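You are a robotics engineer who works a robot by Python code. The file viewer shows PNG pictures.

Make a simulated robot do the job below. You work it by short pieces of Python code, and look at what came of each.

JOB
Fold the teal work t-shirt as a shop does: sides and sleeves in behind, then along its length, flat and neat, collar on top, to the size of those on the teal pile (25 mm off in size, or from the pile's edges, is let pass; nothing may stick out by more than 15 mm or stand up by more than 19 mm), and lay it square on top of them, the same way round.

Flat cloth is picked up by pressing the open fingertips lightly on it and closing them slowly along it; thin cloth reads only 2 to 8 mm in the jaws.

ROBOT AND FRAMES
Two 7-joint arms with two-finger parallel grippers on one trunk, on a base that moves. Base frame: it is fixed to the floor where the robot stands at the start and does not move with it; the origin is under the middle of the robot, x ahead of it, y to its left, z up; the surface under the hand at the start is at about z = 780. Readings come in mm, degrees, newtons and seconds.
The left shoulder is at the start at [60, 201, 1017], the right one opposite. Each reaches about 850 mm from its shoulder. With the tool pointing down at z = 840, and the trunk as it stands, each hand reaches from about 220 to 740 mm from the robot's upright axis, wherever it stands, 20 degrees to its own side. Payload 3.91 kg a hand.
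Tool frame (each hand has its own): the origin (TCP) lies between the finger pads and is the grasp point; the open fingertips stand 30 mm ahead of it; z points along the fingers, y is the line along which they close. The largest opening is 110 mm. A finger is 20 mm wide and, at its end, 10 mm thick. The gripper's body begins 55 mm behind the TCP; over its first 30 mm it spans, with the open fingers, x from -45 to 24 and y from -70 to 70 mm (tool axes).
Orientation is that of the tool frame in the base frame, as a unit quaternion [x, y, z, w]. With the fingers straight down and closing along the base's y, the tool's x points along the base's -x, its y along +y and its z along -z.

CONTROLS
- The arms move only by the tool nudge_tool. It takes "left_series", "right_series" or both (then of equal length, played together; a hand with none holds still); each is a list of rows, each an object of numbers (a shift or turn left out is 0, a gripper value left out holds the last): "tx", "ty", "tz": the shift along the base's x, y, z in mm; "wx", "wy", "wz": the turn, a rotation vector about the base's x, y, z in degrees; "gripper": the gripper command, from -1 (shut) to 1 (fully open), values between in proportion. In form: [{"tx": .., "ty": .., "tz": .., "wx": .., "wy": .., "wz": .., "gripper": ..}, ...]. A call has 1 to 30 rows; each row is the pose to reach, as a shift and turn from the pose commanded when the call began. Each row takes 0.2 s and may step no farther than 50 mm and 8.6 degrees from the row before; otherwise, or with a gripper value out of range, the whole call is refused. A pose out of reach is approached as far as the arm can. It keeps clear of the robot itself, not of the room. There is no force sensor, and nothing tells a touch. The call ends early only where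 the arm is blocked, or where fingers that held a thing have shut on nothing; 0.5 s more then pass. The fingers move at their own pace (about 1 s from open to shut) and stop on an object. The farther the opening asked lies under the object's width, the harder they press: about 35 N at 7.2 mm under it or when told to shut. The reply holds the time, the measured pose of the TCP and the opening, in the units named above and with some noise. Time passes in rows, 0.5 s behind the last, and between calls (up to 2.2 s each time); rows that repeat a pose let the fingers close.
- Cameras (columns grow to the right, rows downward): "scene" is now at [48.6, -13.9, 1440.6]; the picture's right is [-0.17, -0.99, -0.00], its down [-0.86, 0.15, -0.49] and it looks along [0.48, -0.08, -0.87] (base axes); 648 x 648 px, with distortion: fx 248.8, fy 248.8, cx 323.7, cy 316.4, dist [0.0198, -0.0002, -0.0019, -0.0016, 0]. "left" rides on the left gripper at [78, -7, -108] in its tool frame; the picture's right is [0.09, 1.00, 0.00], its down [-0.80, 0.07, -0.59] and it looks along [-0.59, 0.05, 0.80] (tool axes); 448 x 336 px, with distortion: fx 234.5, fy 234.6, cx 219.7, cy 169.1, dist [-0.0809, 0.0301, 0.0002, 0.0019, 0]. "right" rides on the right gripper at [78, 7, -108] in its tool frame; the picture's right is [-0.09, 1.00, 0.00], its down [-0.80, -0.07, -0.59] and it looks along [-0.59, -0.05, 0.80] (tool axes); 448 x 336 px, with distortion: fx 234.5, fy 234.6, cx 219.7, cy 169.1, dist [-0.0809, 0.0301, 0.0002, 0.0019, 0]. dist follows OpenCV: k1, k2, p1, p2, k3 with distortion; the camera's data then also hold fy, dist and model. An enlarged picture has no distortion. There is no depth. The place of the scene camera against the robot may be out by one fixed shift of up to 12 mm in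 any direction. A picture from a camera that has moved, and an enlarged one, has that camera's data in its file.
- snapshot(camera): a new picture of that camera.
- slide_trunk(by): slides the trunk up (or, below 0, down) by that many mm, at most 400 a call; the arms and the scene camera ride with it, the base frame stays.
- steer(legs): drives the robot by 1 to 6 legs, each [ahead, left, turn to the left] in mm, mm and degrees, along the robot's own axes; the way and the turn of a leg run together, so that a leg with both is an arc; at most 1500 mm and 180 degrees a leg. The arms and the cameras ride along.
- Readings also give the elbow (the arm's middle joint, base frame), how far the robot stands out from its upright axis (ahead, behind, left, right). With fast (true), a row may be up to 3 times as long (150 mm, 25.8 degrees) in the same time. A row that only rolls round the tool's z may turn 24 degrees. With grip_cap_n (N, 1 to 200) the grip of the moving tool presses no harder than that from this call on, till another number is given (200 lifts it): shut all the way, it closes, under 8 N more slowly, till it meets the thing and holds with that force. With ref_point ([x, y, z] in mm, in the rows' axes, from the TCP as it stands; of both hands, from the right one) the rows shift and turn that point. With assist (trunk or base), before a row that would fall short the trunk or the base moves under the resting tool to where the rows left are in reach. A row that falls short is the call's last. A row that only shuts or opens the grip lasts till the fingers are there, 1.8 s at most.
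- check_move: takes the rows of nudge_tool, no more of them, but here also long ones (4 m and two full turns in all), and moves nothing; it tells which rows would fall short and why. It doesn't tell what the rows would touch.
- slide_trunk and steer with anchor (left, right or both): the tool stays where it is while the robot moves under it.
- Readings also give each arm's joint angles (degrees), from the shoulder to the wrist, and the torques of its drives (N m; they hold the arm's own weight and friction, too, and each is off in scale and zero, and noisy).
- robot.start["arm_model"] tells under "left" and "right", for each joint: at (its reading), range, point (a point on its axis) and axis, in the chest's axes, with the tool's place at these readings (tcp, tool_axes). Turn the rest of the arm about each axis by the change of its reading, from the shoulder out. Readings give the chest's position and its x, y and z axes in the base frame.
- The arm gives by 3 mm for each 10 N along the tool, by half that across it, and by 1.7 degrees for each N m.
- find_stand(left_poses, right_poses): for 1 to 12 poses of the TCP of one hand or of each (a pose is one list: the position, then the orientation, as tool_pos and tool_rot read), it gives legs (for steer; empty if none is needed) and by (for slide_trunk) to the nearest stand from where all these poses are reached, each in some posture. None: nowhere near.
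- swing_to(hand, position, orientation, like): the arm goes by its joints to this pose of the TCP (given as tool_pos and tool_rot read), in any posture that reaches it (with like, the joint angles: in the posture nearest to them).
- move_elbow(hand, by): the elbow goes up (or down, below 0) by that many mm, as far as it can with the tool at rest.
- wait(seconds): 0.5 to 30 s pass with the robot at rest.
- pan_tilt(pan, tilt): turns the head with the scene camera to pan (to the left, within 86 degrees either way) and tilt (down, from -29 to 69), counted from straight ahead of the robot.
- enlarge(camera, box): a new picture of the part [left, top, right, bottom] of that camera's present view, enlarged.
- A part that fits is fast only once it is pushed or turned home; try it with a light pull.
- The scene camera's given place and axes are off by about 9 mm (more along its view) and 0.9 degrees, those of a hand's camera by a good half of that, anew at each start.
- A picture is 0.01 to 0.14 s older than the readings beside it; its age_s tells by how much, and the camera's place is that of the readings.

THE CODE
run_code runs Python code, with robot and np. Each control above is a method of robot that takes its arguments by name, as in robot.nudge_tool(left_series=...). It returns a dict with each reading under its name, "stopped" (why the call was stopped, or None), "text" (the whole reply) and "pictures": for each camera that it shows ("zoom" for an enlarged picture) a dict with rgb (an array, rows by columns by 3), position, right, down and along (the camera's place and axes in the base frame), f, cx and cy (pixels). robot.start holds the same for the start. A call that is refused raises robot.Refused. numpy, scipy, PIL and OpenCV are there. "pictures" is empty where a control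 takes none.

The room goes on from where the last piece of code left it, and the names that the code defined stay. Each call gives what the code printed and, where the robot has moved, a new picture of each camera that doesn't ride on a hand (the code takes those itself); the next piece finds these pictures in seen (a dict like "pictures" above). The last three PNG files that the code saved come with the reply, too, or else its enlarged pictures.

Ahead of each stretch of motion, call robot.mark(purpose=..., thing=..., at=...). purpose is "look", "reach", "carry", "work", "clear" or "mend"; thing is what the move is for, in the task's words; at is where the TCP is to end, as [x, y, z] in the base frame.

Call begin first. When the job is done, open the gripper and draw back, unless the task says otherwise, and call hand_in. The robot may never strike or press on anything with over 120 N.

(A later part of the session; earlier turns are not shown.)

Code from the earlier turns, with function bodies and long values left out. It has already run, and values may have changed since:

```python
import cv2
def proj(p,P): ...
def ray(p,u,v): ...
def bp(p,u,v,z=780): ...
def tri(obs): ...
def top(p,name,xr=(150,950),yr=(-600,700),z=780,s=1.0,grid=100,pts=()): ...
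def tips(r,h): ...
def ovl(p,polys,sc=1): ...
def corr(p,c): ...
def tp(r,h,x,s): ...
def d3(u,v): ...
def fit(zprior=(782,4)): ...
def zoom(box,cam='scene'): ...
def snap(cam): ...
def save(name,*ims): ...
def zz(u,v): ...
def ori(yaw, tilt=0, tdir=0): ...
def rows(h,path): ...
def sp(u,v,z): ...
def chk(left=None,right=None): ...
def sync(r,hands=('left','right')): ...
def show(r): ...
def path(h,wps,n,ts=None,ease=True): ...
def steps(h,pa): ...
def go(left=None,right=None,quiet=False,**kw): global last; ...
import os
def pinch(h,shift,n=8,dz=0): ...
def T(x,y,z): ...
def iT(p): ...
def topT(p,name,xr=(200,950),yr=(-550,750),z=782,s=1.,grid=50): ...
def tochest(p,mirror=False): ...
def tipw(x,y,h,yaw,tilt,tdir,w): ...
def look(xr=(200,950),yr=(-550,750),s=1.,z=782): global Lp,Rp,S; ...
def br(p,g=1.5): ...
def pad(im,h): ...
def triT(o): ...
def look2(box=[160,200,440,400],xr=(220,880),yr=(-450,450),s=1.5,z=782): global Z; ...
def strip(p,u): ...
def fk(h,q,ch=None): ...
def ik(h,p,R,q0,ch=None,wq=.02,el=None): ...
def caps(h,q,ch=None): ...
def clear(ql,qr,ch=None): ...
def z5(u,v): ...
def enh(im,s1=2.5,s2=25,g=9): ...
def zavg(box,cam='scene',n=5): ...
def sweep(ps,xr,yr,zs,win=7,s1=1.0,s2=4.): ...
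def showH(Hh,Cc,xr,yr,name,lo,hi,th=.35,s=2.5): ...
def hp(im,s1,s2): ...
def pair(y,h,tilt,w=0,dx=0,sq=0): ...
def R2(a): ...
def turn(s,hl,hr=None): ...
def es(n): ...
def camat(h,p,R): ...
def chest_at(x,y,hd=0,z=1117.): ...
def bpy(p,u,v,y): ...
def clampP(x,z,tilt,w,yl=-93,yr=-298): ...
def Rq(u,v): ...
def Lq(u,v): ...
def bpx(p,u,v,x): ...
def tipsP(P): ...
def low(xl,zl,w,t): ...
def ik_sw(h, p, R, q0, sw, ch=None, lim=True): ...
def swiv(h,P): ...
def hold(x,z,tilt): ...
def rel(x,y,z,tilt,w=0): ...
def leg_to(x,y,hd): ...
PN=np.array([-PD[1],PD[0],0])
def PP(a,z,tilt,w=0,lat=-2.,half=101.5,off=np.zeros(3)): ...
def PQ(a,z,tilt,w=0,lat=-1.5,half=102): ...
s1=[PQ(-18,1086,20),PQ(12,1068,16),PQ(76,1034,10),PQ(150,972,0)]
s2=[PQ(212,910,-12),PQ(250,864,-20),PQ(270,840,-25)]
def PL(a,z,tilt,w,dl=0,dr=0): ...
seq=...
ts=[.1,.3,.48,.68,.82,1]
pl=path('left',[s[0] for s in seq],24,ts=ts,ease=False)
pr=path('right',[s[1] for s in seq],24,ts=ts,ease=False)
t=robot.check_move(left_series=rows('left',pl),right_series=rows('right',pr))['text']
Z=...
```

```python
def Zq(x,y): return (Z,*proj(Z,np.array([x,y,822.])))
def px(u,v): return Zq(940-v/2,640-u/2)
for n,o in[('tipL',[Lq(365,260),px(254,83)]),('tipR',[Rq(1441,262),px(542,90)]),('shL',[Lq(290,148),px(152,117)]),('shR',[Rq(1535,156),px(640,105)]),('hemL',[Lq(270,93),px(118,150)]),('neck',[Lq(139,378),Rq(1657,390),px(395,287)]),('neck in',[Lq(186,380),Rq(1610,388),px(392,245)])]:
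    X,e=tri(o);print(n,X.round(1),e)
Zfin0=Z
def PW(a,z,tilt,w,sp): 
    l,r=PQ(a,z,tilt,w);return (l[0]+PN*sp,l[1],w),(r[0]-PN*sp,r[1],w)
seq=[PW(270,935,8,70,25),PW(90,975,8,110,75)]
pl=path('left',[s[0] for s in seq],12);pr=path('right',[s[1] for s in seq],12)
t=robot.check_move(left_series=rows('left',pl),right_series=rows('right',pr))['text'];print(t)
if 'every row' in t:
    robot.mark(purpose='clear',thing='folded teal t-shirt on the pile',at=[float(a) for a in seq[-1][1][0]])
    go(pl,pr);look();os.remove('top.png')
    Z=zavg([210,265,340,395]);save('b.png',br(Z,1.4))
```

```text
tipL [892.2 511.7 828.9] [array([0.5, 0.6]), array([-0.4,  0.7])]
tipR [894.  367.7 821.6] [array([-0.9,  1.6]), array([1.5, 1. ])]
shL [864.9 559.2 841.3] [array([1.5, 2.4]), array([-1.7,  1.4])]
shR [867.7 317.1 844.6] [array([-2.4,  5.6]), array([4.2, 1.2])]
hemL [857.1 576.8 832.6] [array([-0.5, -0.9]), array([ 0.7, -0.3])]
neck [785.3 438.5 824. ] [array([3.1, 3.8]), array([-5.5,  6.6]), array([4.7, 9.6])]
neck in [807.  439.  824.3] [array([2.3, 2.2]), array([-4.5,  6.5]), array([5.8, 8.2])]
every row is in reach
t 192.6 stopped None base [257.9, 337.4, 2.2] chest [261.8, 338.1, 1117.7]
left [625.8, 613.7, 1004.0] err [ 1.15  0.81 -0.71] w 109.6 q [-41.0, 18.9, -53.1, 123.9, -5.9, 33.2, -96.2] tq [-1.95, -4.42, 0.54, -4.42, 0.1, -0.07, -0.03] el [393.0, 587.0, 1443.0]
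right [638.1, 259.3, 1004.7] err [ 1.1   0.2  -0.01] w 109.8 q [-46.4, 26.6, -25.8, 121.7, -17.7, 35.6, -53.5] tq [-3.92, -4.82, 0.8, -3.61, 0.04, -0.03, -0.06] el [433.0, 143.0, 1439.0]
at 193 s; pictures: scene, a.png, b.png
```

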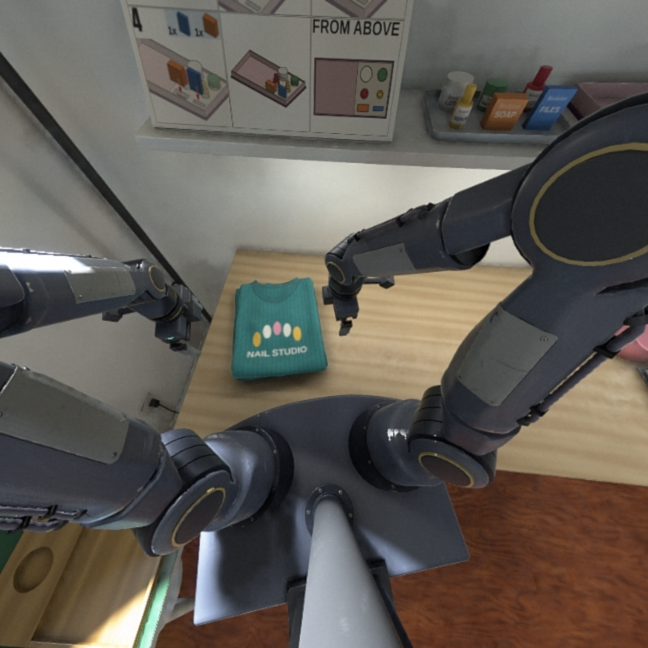

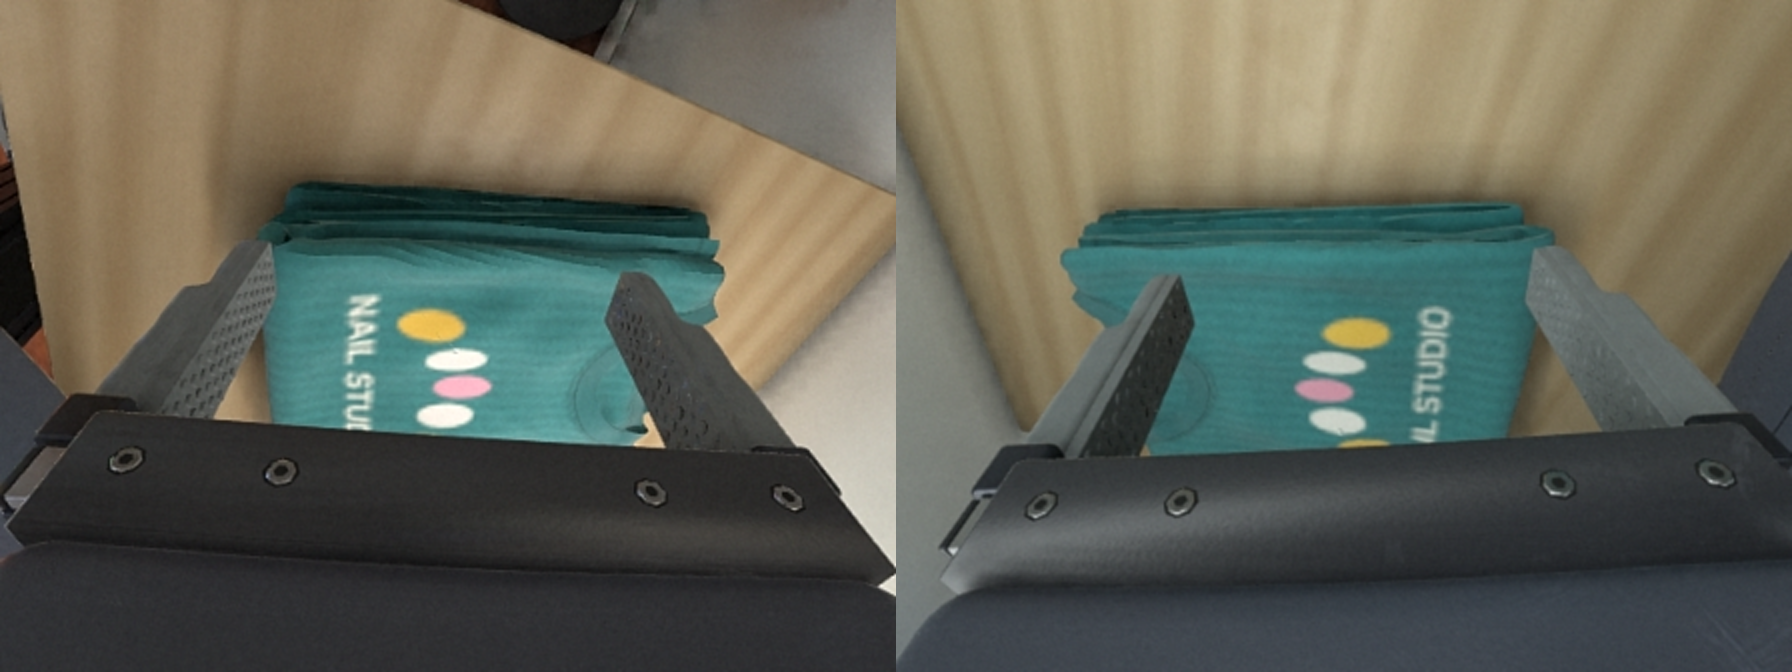

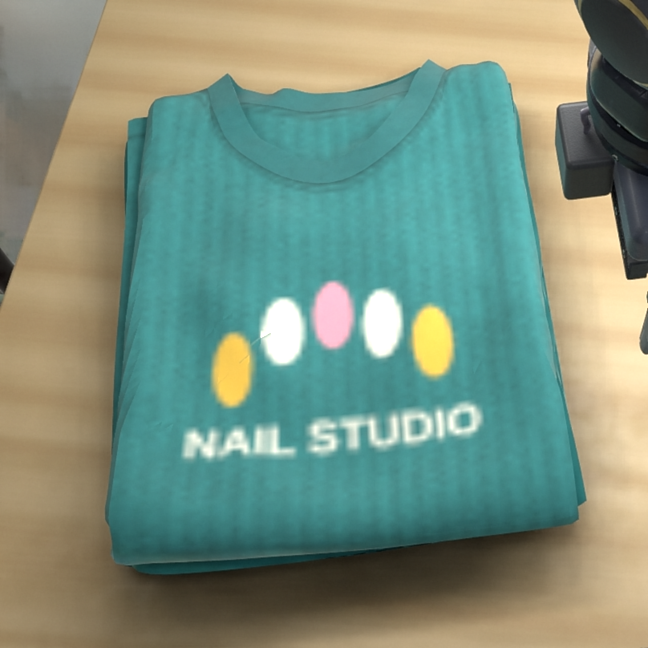

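```python
Lz=zavg([120,70,375,235],'left',6);Rz=zavg([75,75,335,240],'right',6)
Ln=zoom([120,80,230,160],'left');Rn=zoom([235,85,345,165],'right')
save('a.png',*[cv2.resize(br(p,1.4),None,fx=2,fy=2,interpolation=cv2.INTER_CUBIC) for p in(Ln,Rn)])
save('c.png',*[cv2.resize(br(p,1.3),None,fx=2,fy=2,interpolation=cv2.INTER_CUBIC) for p in(Lz,Rz)])
def blob(p,P,rad=17):
    im=top(p,None,(int(P[0])-40,int(P[0])+40),(int(P[1])-28,int(P[1])+28),P[2],2.)
    m=(im[...,0]>.8*im[...,1]).astype(np.uint8);n,lab,st,ce=cv2.connectedComponentsWithStats(m)
    k=1+np.argmin([np.hypot(*(c-[56,80]))+(1e3 if s[4]<500 else 0) for c,s in zip(ce[1:],st[1:])]);u,v=ce[k]
    return proj(p,np.array([int(P[0])+40-v/2,int(P[1])+28-u/2,P[2]]))
for n,P,ps in[('yelL',(657,502,832),(Z,Lz)),('whL',(680,472,832),(Z,Lz,Rz)),('pink',(688,441,832),(Z,Lz,Rz)),('whR',(679,411,832),(Z,Lz,Rz)),('yelR',(662,379,832),(Z,Rz))]:
    X,e=tri([(p,*blob(p,P)) for p in ps]);print(n,X.round(1),e)
```

```text
yelL [654.7 501.8 838.6] [array([-0.2,  0.7]), array([0.5, 0.3])]
whL [677.4 470.7 837.3] [array([1.2, 1.5]), array([ 1.1, -0.1]), array([0. , 0.6])]
pink [687.3 439.9 833.6] [array([1.2, 1.7]), array([ 1.2, -0. ]), array([0.1, 0.6])]
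whR [677.1 409.3 835.3] [array([1.1, 1.8]), array([1.2, 0.1]), array([0.2, 0.6])]
yelR [660.  378.8 838.1] [array([0.8, 1.2]), array([-0.8,  0.6])]
at 193 s; pictures: a.png, c.png
```

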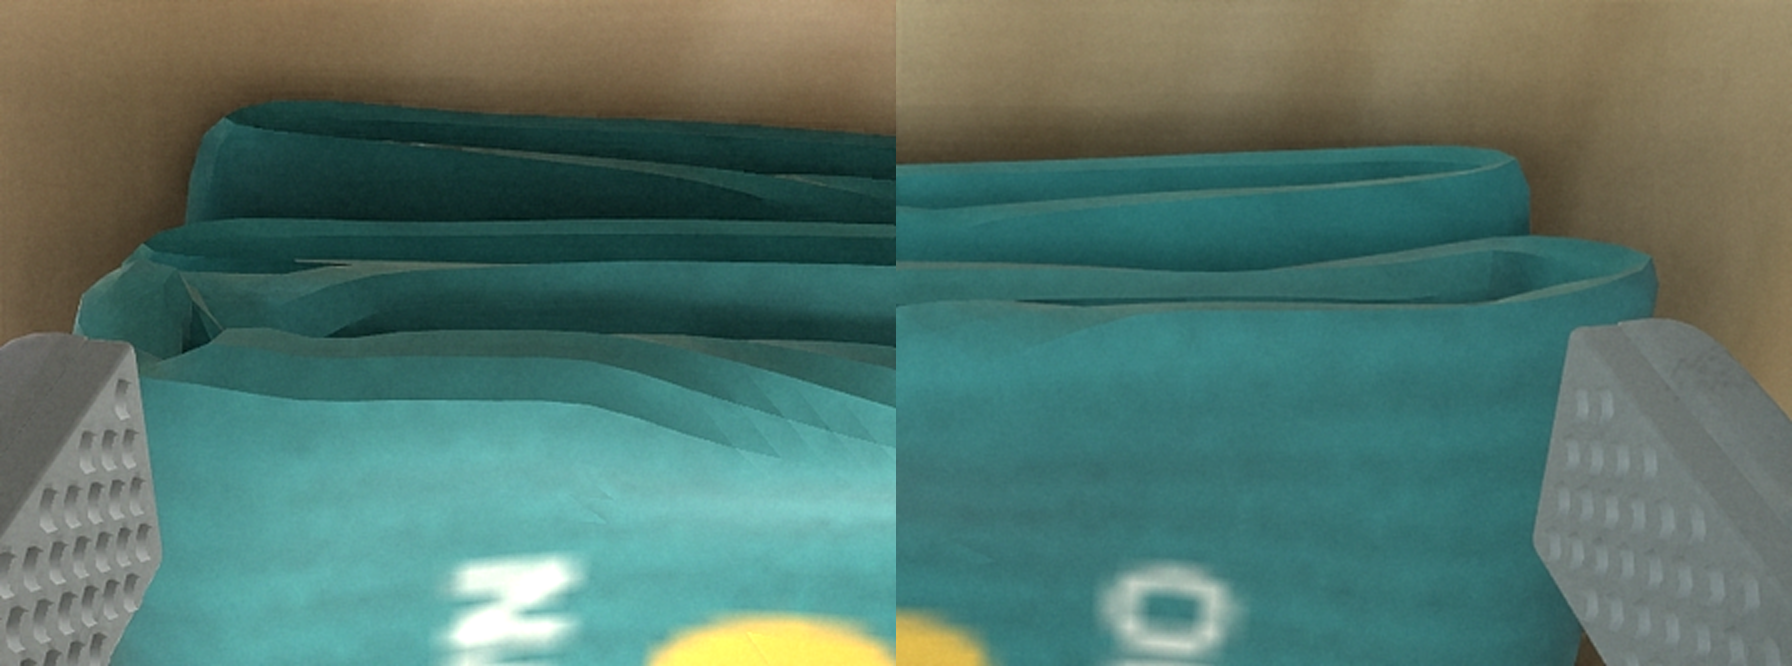

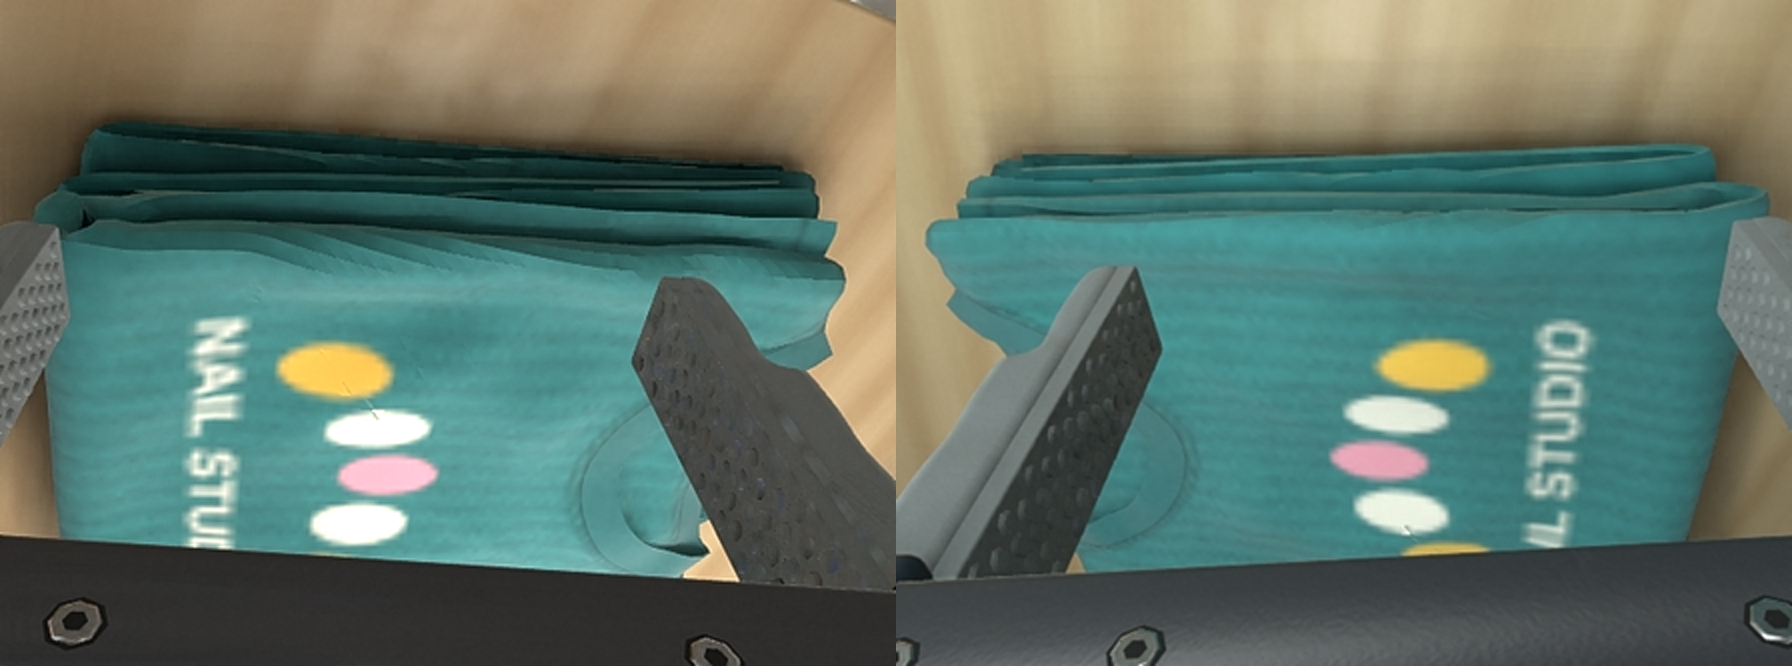

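```python
from PIL import Image
S=robot.snapshot(camera='scene')['pictures']['scene']
Lp=robot.snapshot(camera='left')['pictures']['left']
Rp=robot.snapshot(camera='right')['pictures']['right']
Image.fromarray(S['rgb']).resize((1296,1296),Image.LANCZOS).save('fs.png')
Image.fromarray(Lp['rgb']).resize((1344,1008),Image.LANCZOS).save('fl.png')
Image.fromarray(Rp['rgb']).resize((1344,1008),Image.LANCZOS).save('fr.png')
for p in (S,Lp,Rp): print(p['position'],p['along'])
```

```text
[ 309.6  327.2 1541.2] [ 0.48 -0.06 -0.87]
[ 600.9  690.9 1109.8] [ 0.18 -0.59 -0.79]
[ 619.8  180.1 1111. ] [ 0.14  0.6  -0.79]
at 193 s; pictures: fs.png, fl.png, fr.png
```

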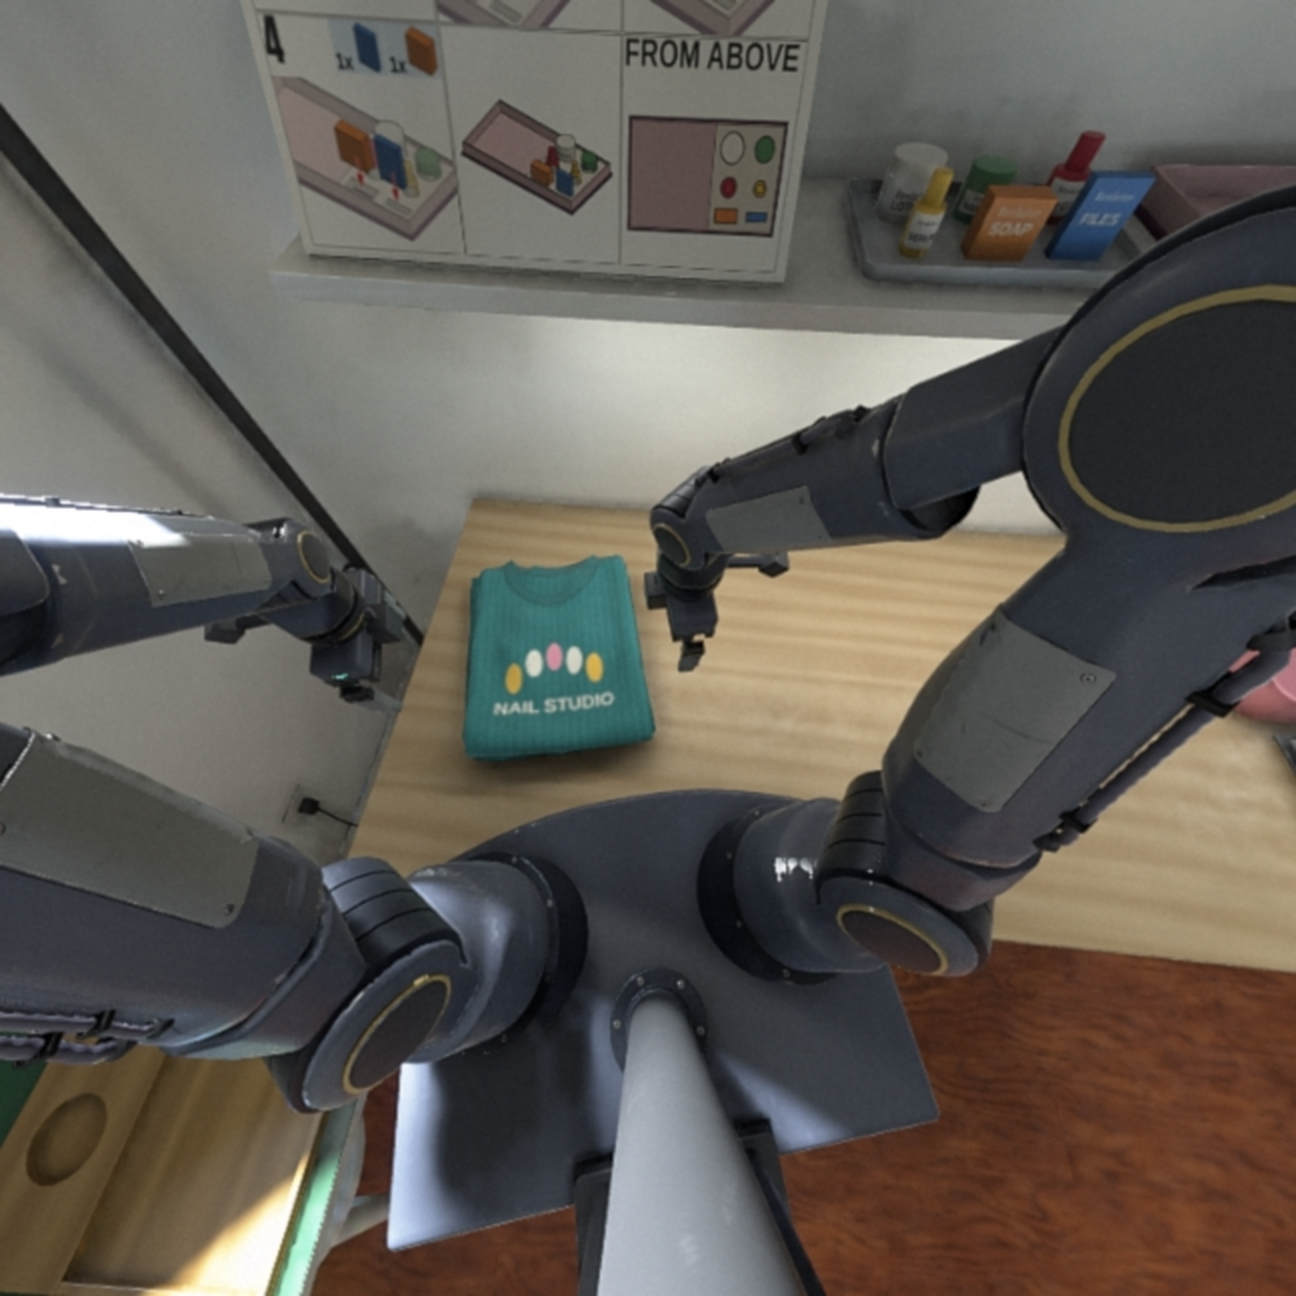

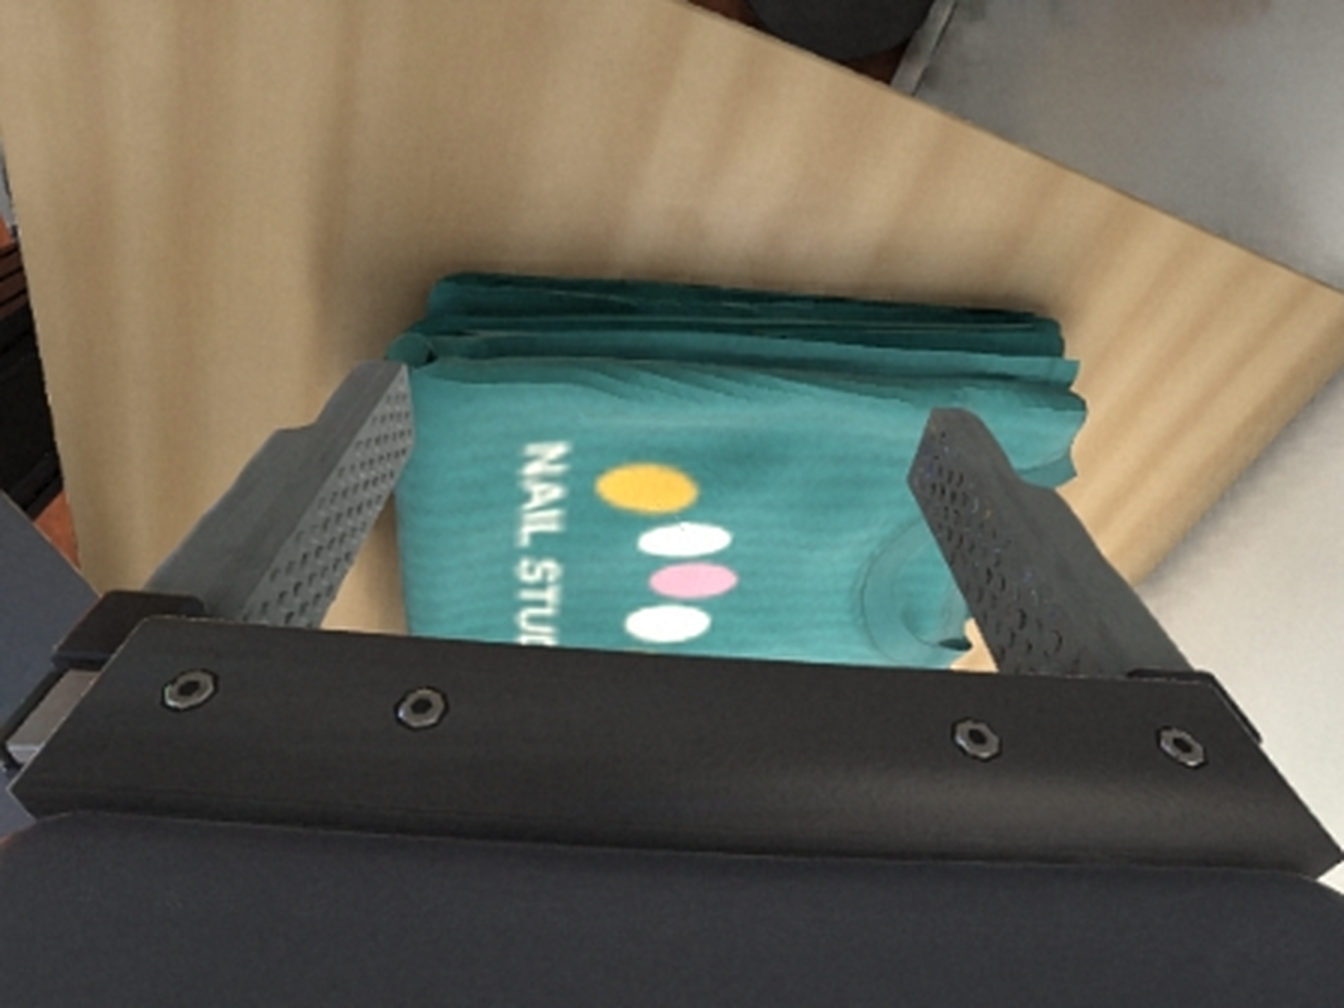

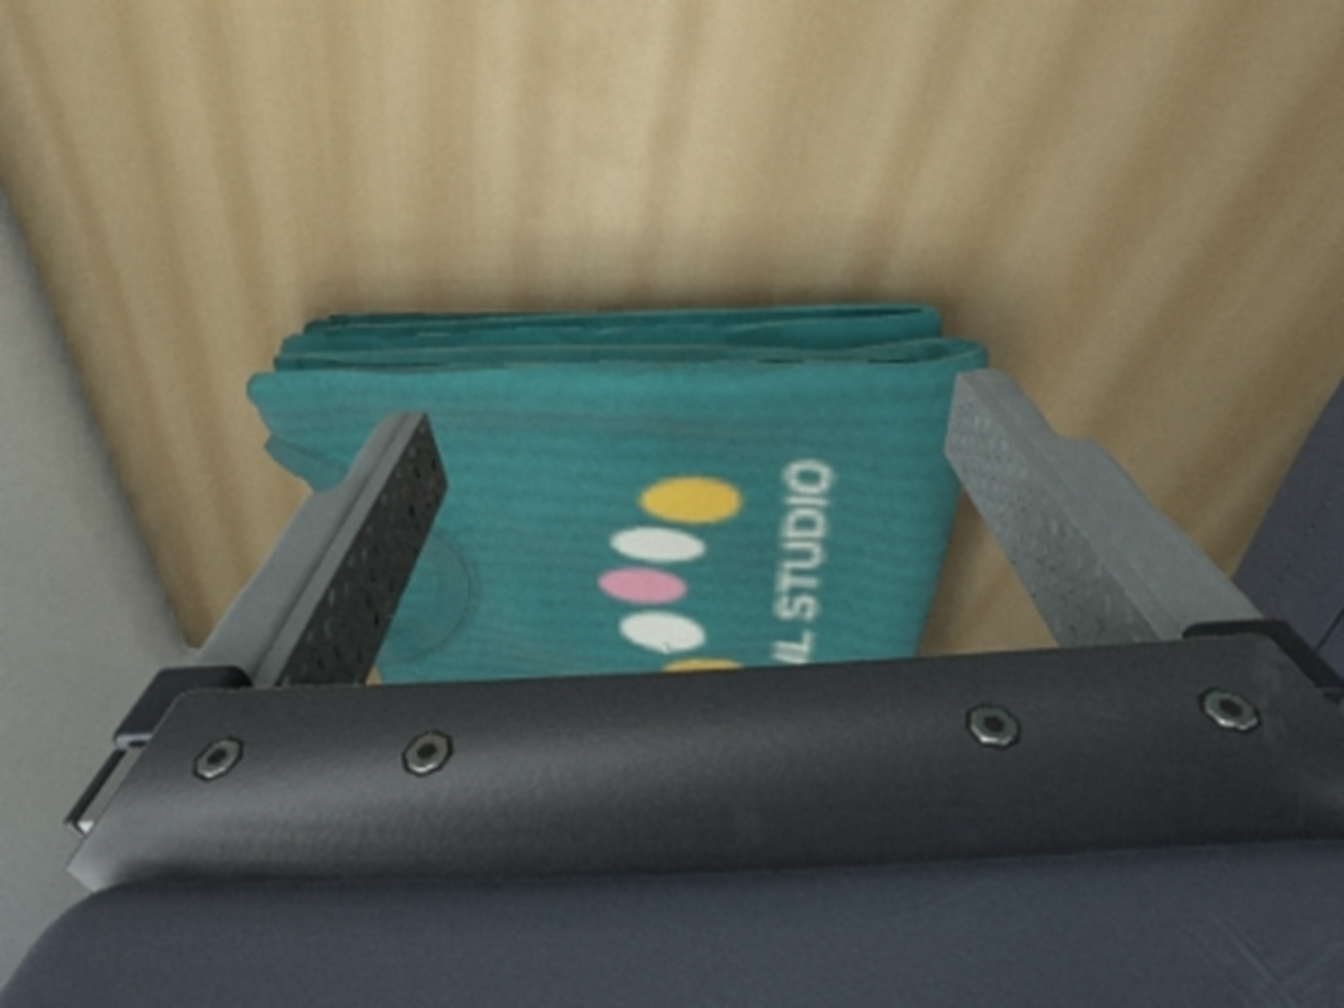

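```python
import cv2
Zs=zavg((222,268,342,388),'scene',n=16)
Lw=zavg((120,60,380,255),'left',n=12)
La=zavg((120,90,250,187),'left',n=12)
Lb=zavg((240,90,370,187),'left',n=12)
def ortho(p,z,x0=520,x1=910,y0=280,y1=600,s=3):
    xs=np.arange(x1,x0,-1/s);ys=np.arange(y1,y0,-1/s)
    X,Y=np.meshgrid(xs,ys,indexing='ij')
    uv=proj(p,np.stack([X,Y,np.full_like(X,z)],-1)).astype(np.float32)
    return cv2.remap(p['rgb'].astype(np.float32),uv[...,0],uv[...,1],cv2.INTER_CUBIC)
def enh(im):
    g=im[...,1]
    h=(cv2.GaussianBlur(g,(0,0),sigmaX=1.5,sigmaY=6)-cv2.GaussianBlur(g,(0,0),12))/ (cv2.GaussianBlur(g,(0,0),12)+5)
    return np.clip(128+h*2200,0,255).astype(np.uint8)
a=ortho(Zs,838);b=ortho(Lw,838)
Image.fromarray(np.clip(np.hstack([a,b])*1.25,0,255).astype(np.uint8)).save('o1.png')
Image.fromarray(np.hstack([enh(a),enh(b)])).save('o2.png')
Image.fromarray(np.clip(np.hstack([La['rgb'],Lb['rgb']])*1.3,0,255).astype(np.uint8)).save('o3.png')
print(Zs['rgb'].shape,La['rgb'].shape)
```

```text
(648, 648, 3) (333, 448, 3)
at 193 s; pictures: o1.png, o2.png, o3.png
```

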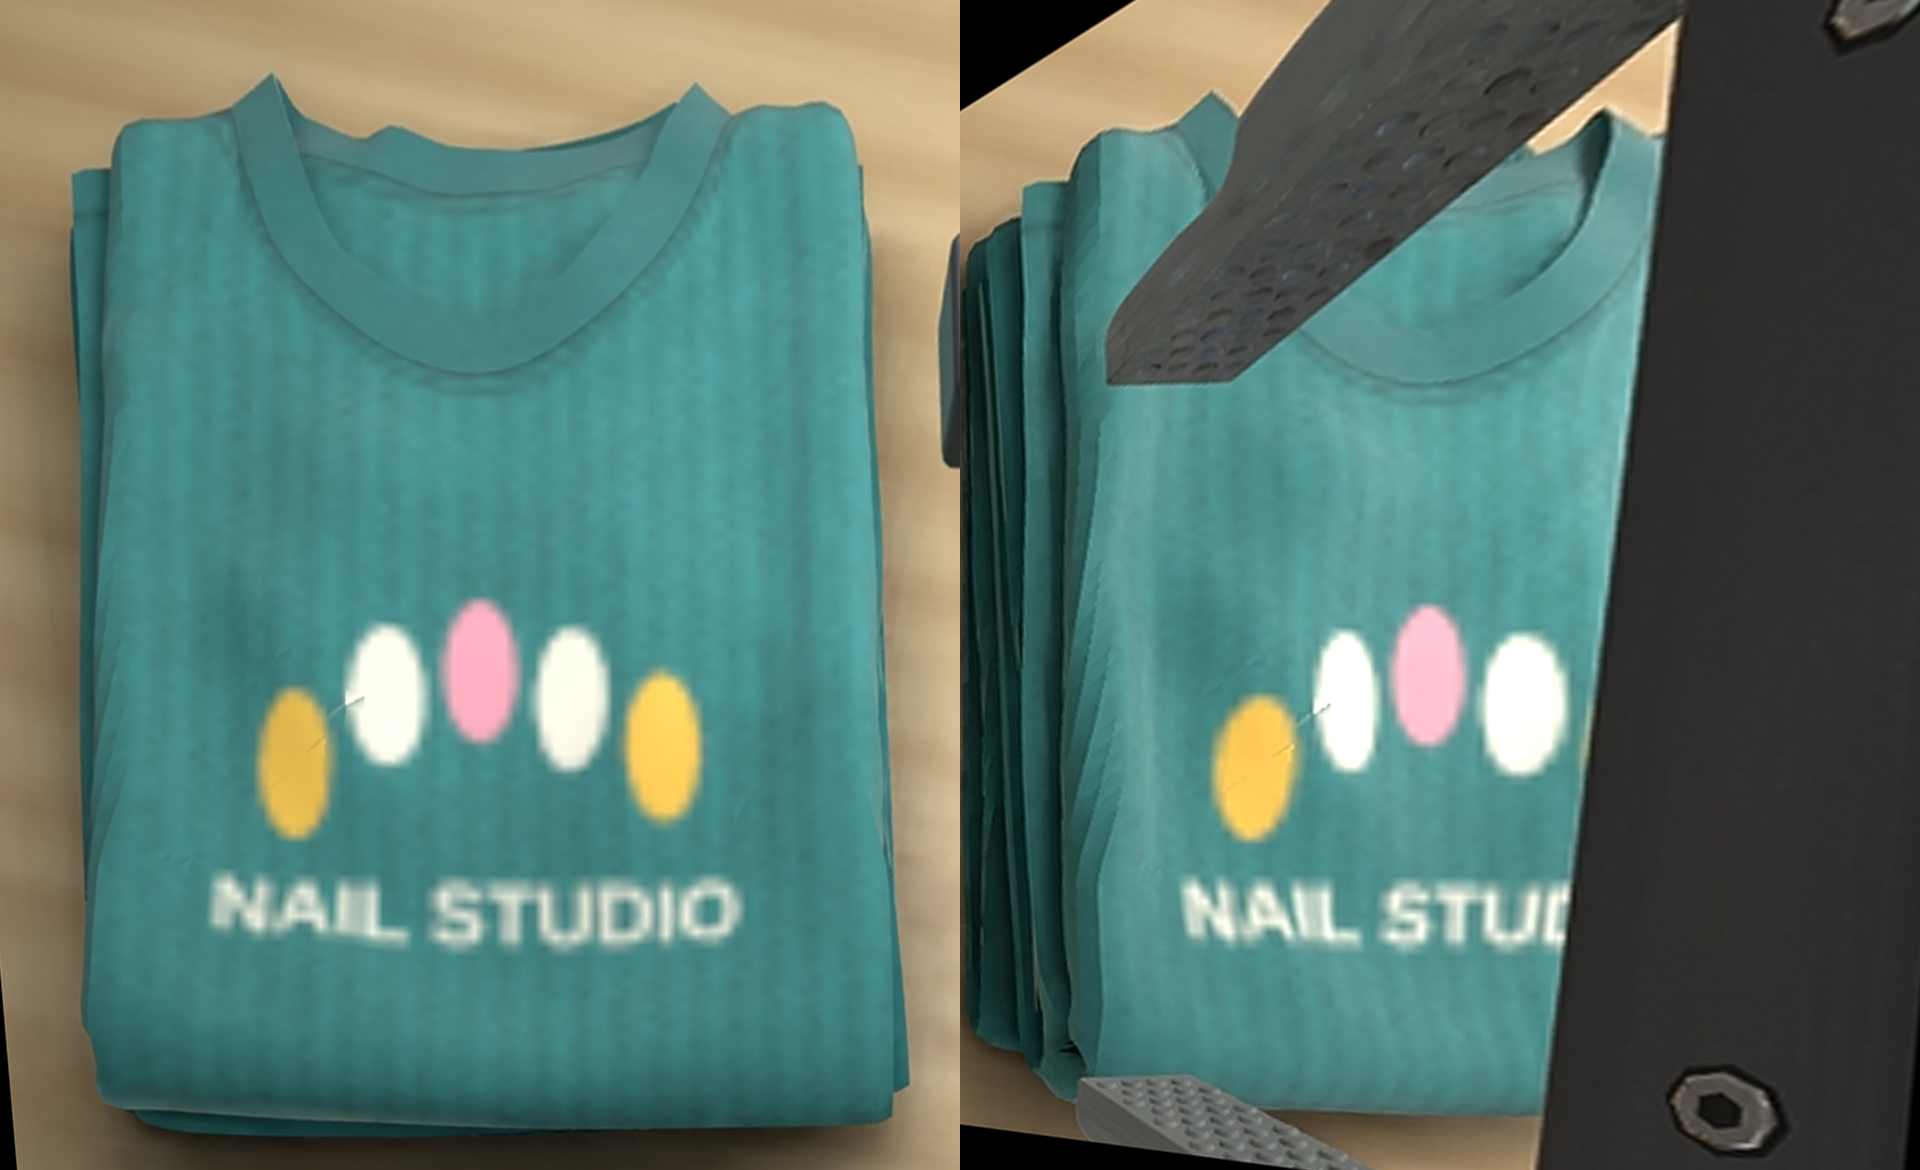

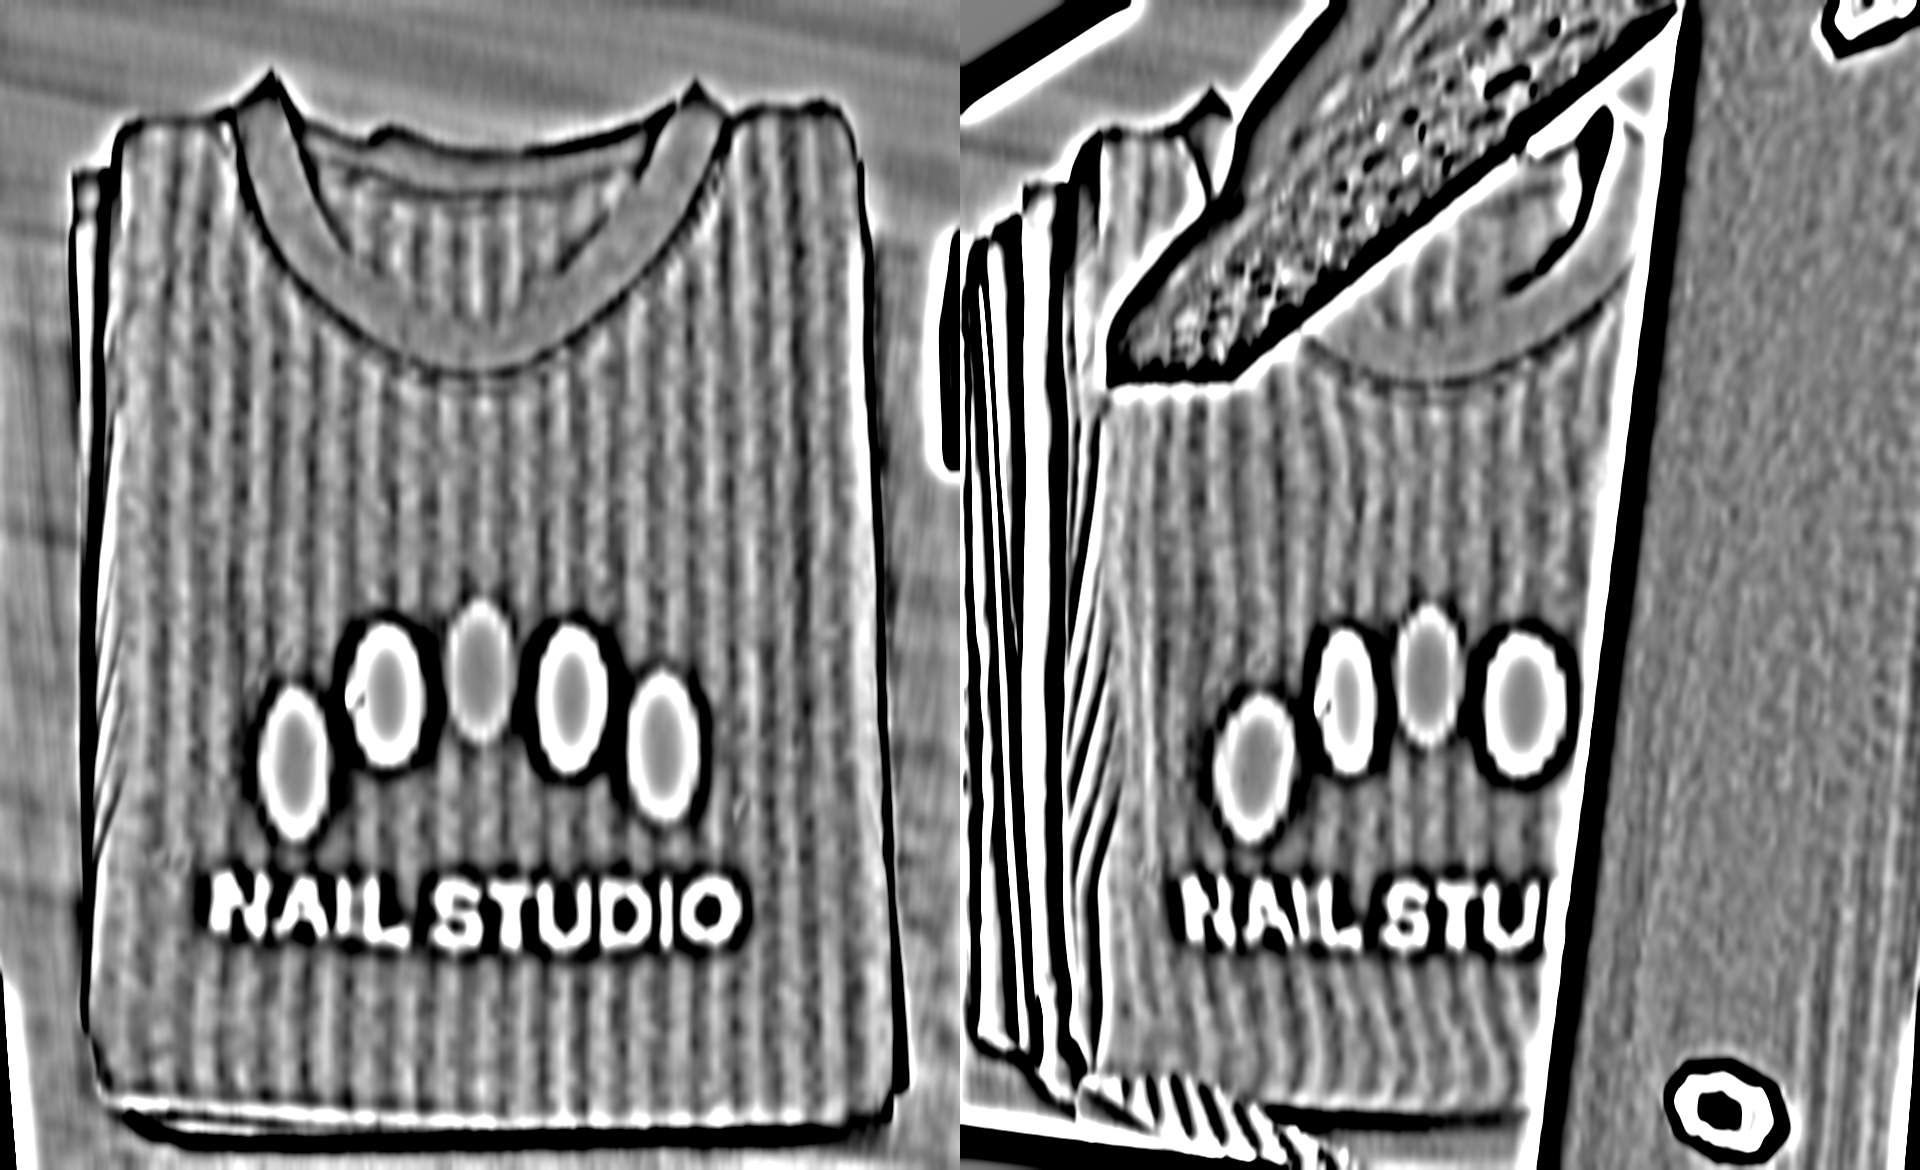

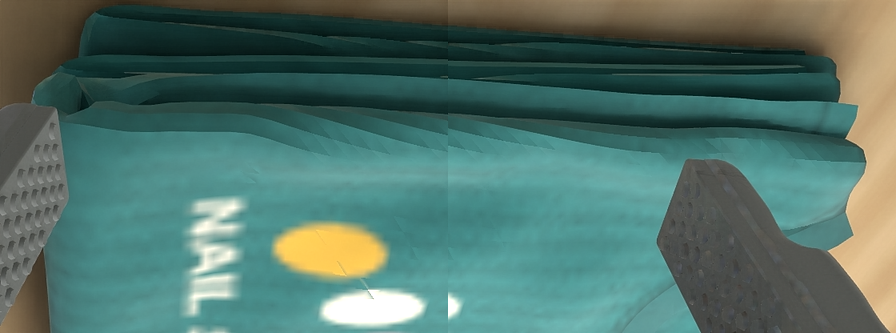

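```python
Zs=zavg((222,272,334,384),'scene',n=30)
tiles=[zavg(b,'left',n=14) for b in [(120,100,200,160),(170,100,250,160),(220,105,300,165)]]
ims=[np.clip(t['rgb']*1.35,0,255).astype(np.uint8) for t in tiles]
Image.fromarray(cv2.resize(np.hstack(ims),None,fx=1.4,fy=1.4,interpolation=cv2.INTER_CUBIC)).save('o3.png')
La=zavg((120,100,260,205),'left',n=30)
Lb=zavg((230,105,370,210),'left',n=30)
kw=dict(x0=530,x1=760,y0=480,y1=600,s=5)
def con(im):
    g=im[...,1]; 
    h=(cv2.GaussianBlur(g,(0,0),1.2)-cv2.GaussianBlur(g,(0,0),14))/(cv2.GaussianBlur(g,(0,0),14)+5)
    return np.clip(128+h*1300,0,255).astype(np.uint8)
a=ortho(Zs,848,**kw);b=ortho(La,848,**kw)
Image.fromarray(np.hstack([con(a),con(b)])).save('o2.png')
Image.fromarray(np.clip((np.hstack([a,b])-30)*1.7,0,255).astype(np.uint8)).save('o1.png')
print(Zs['position'],La['position'])
```

```text
[ 317.33  337.94 1531.35] [ 600.12  686.81 1101.74]
at 193 s; pictures: o3.png, o2.png, o1.png
```

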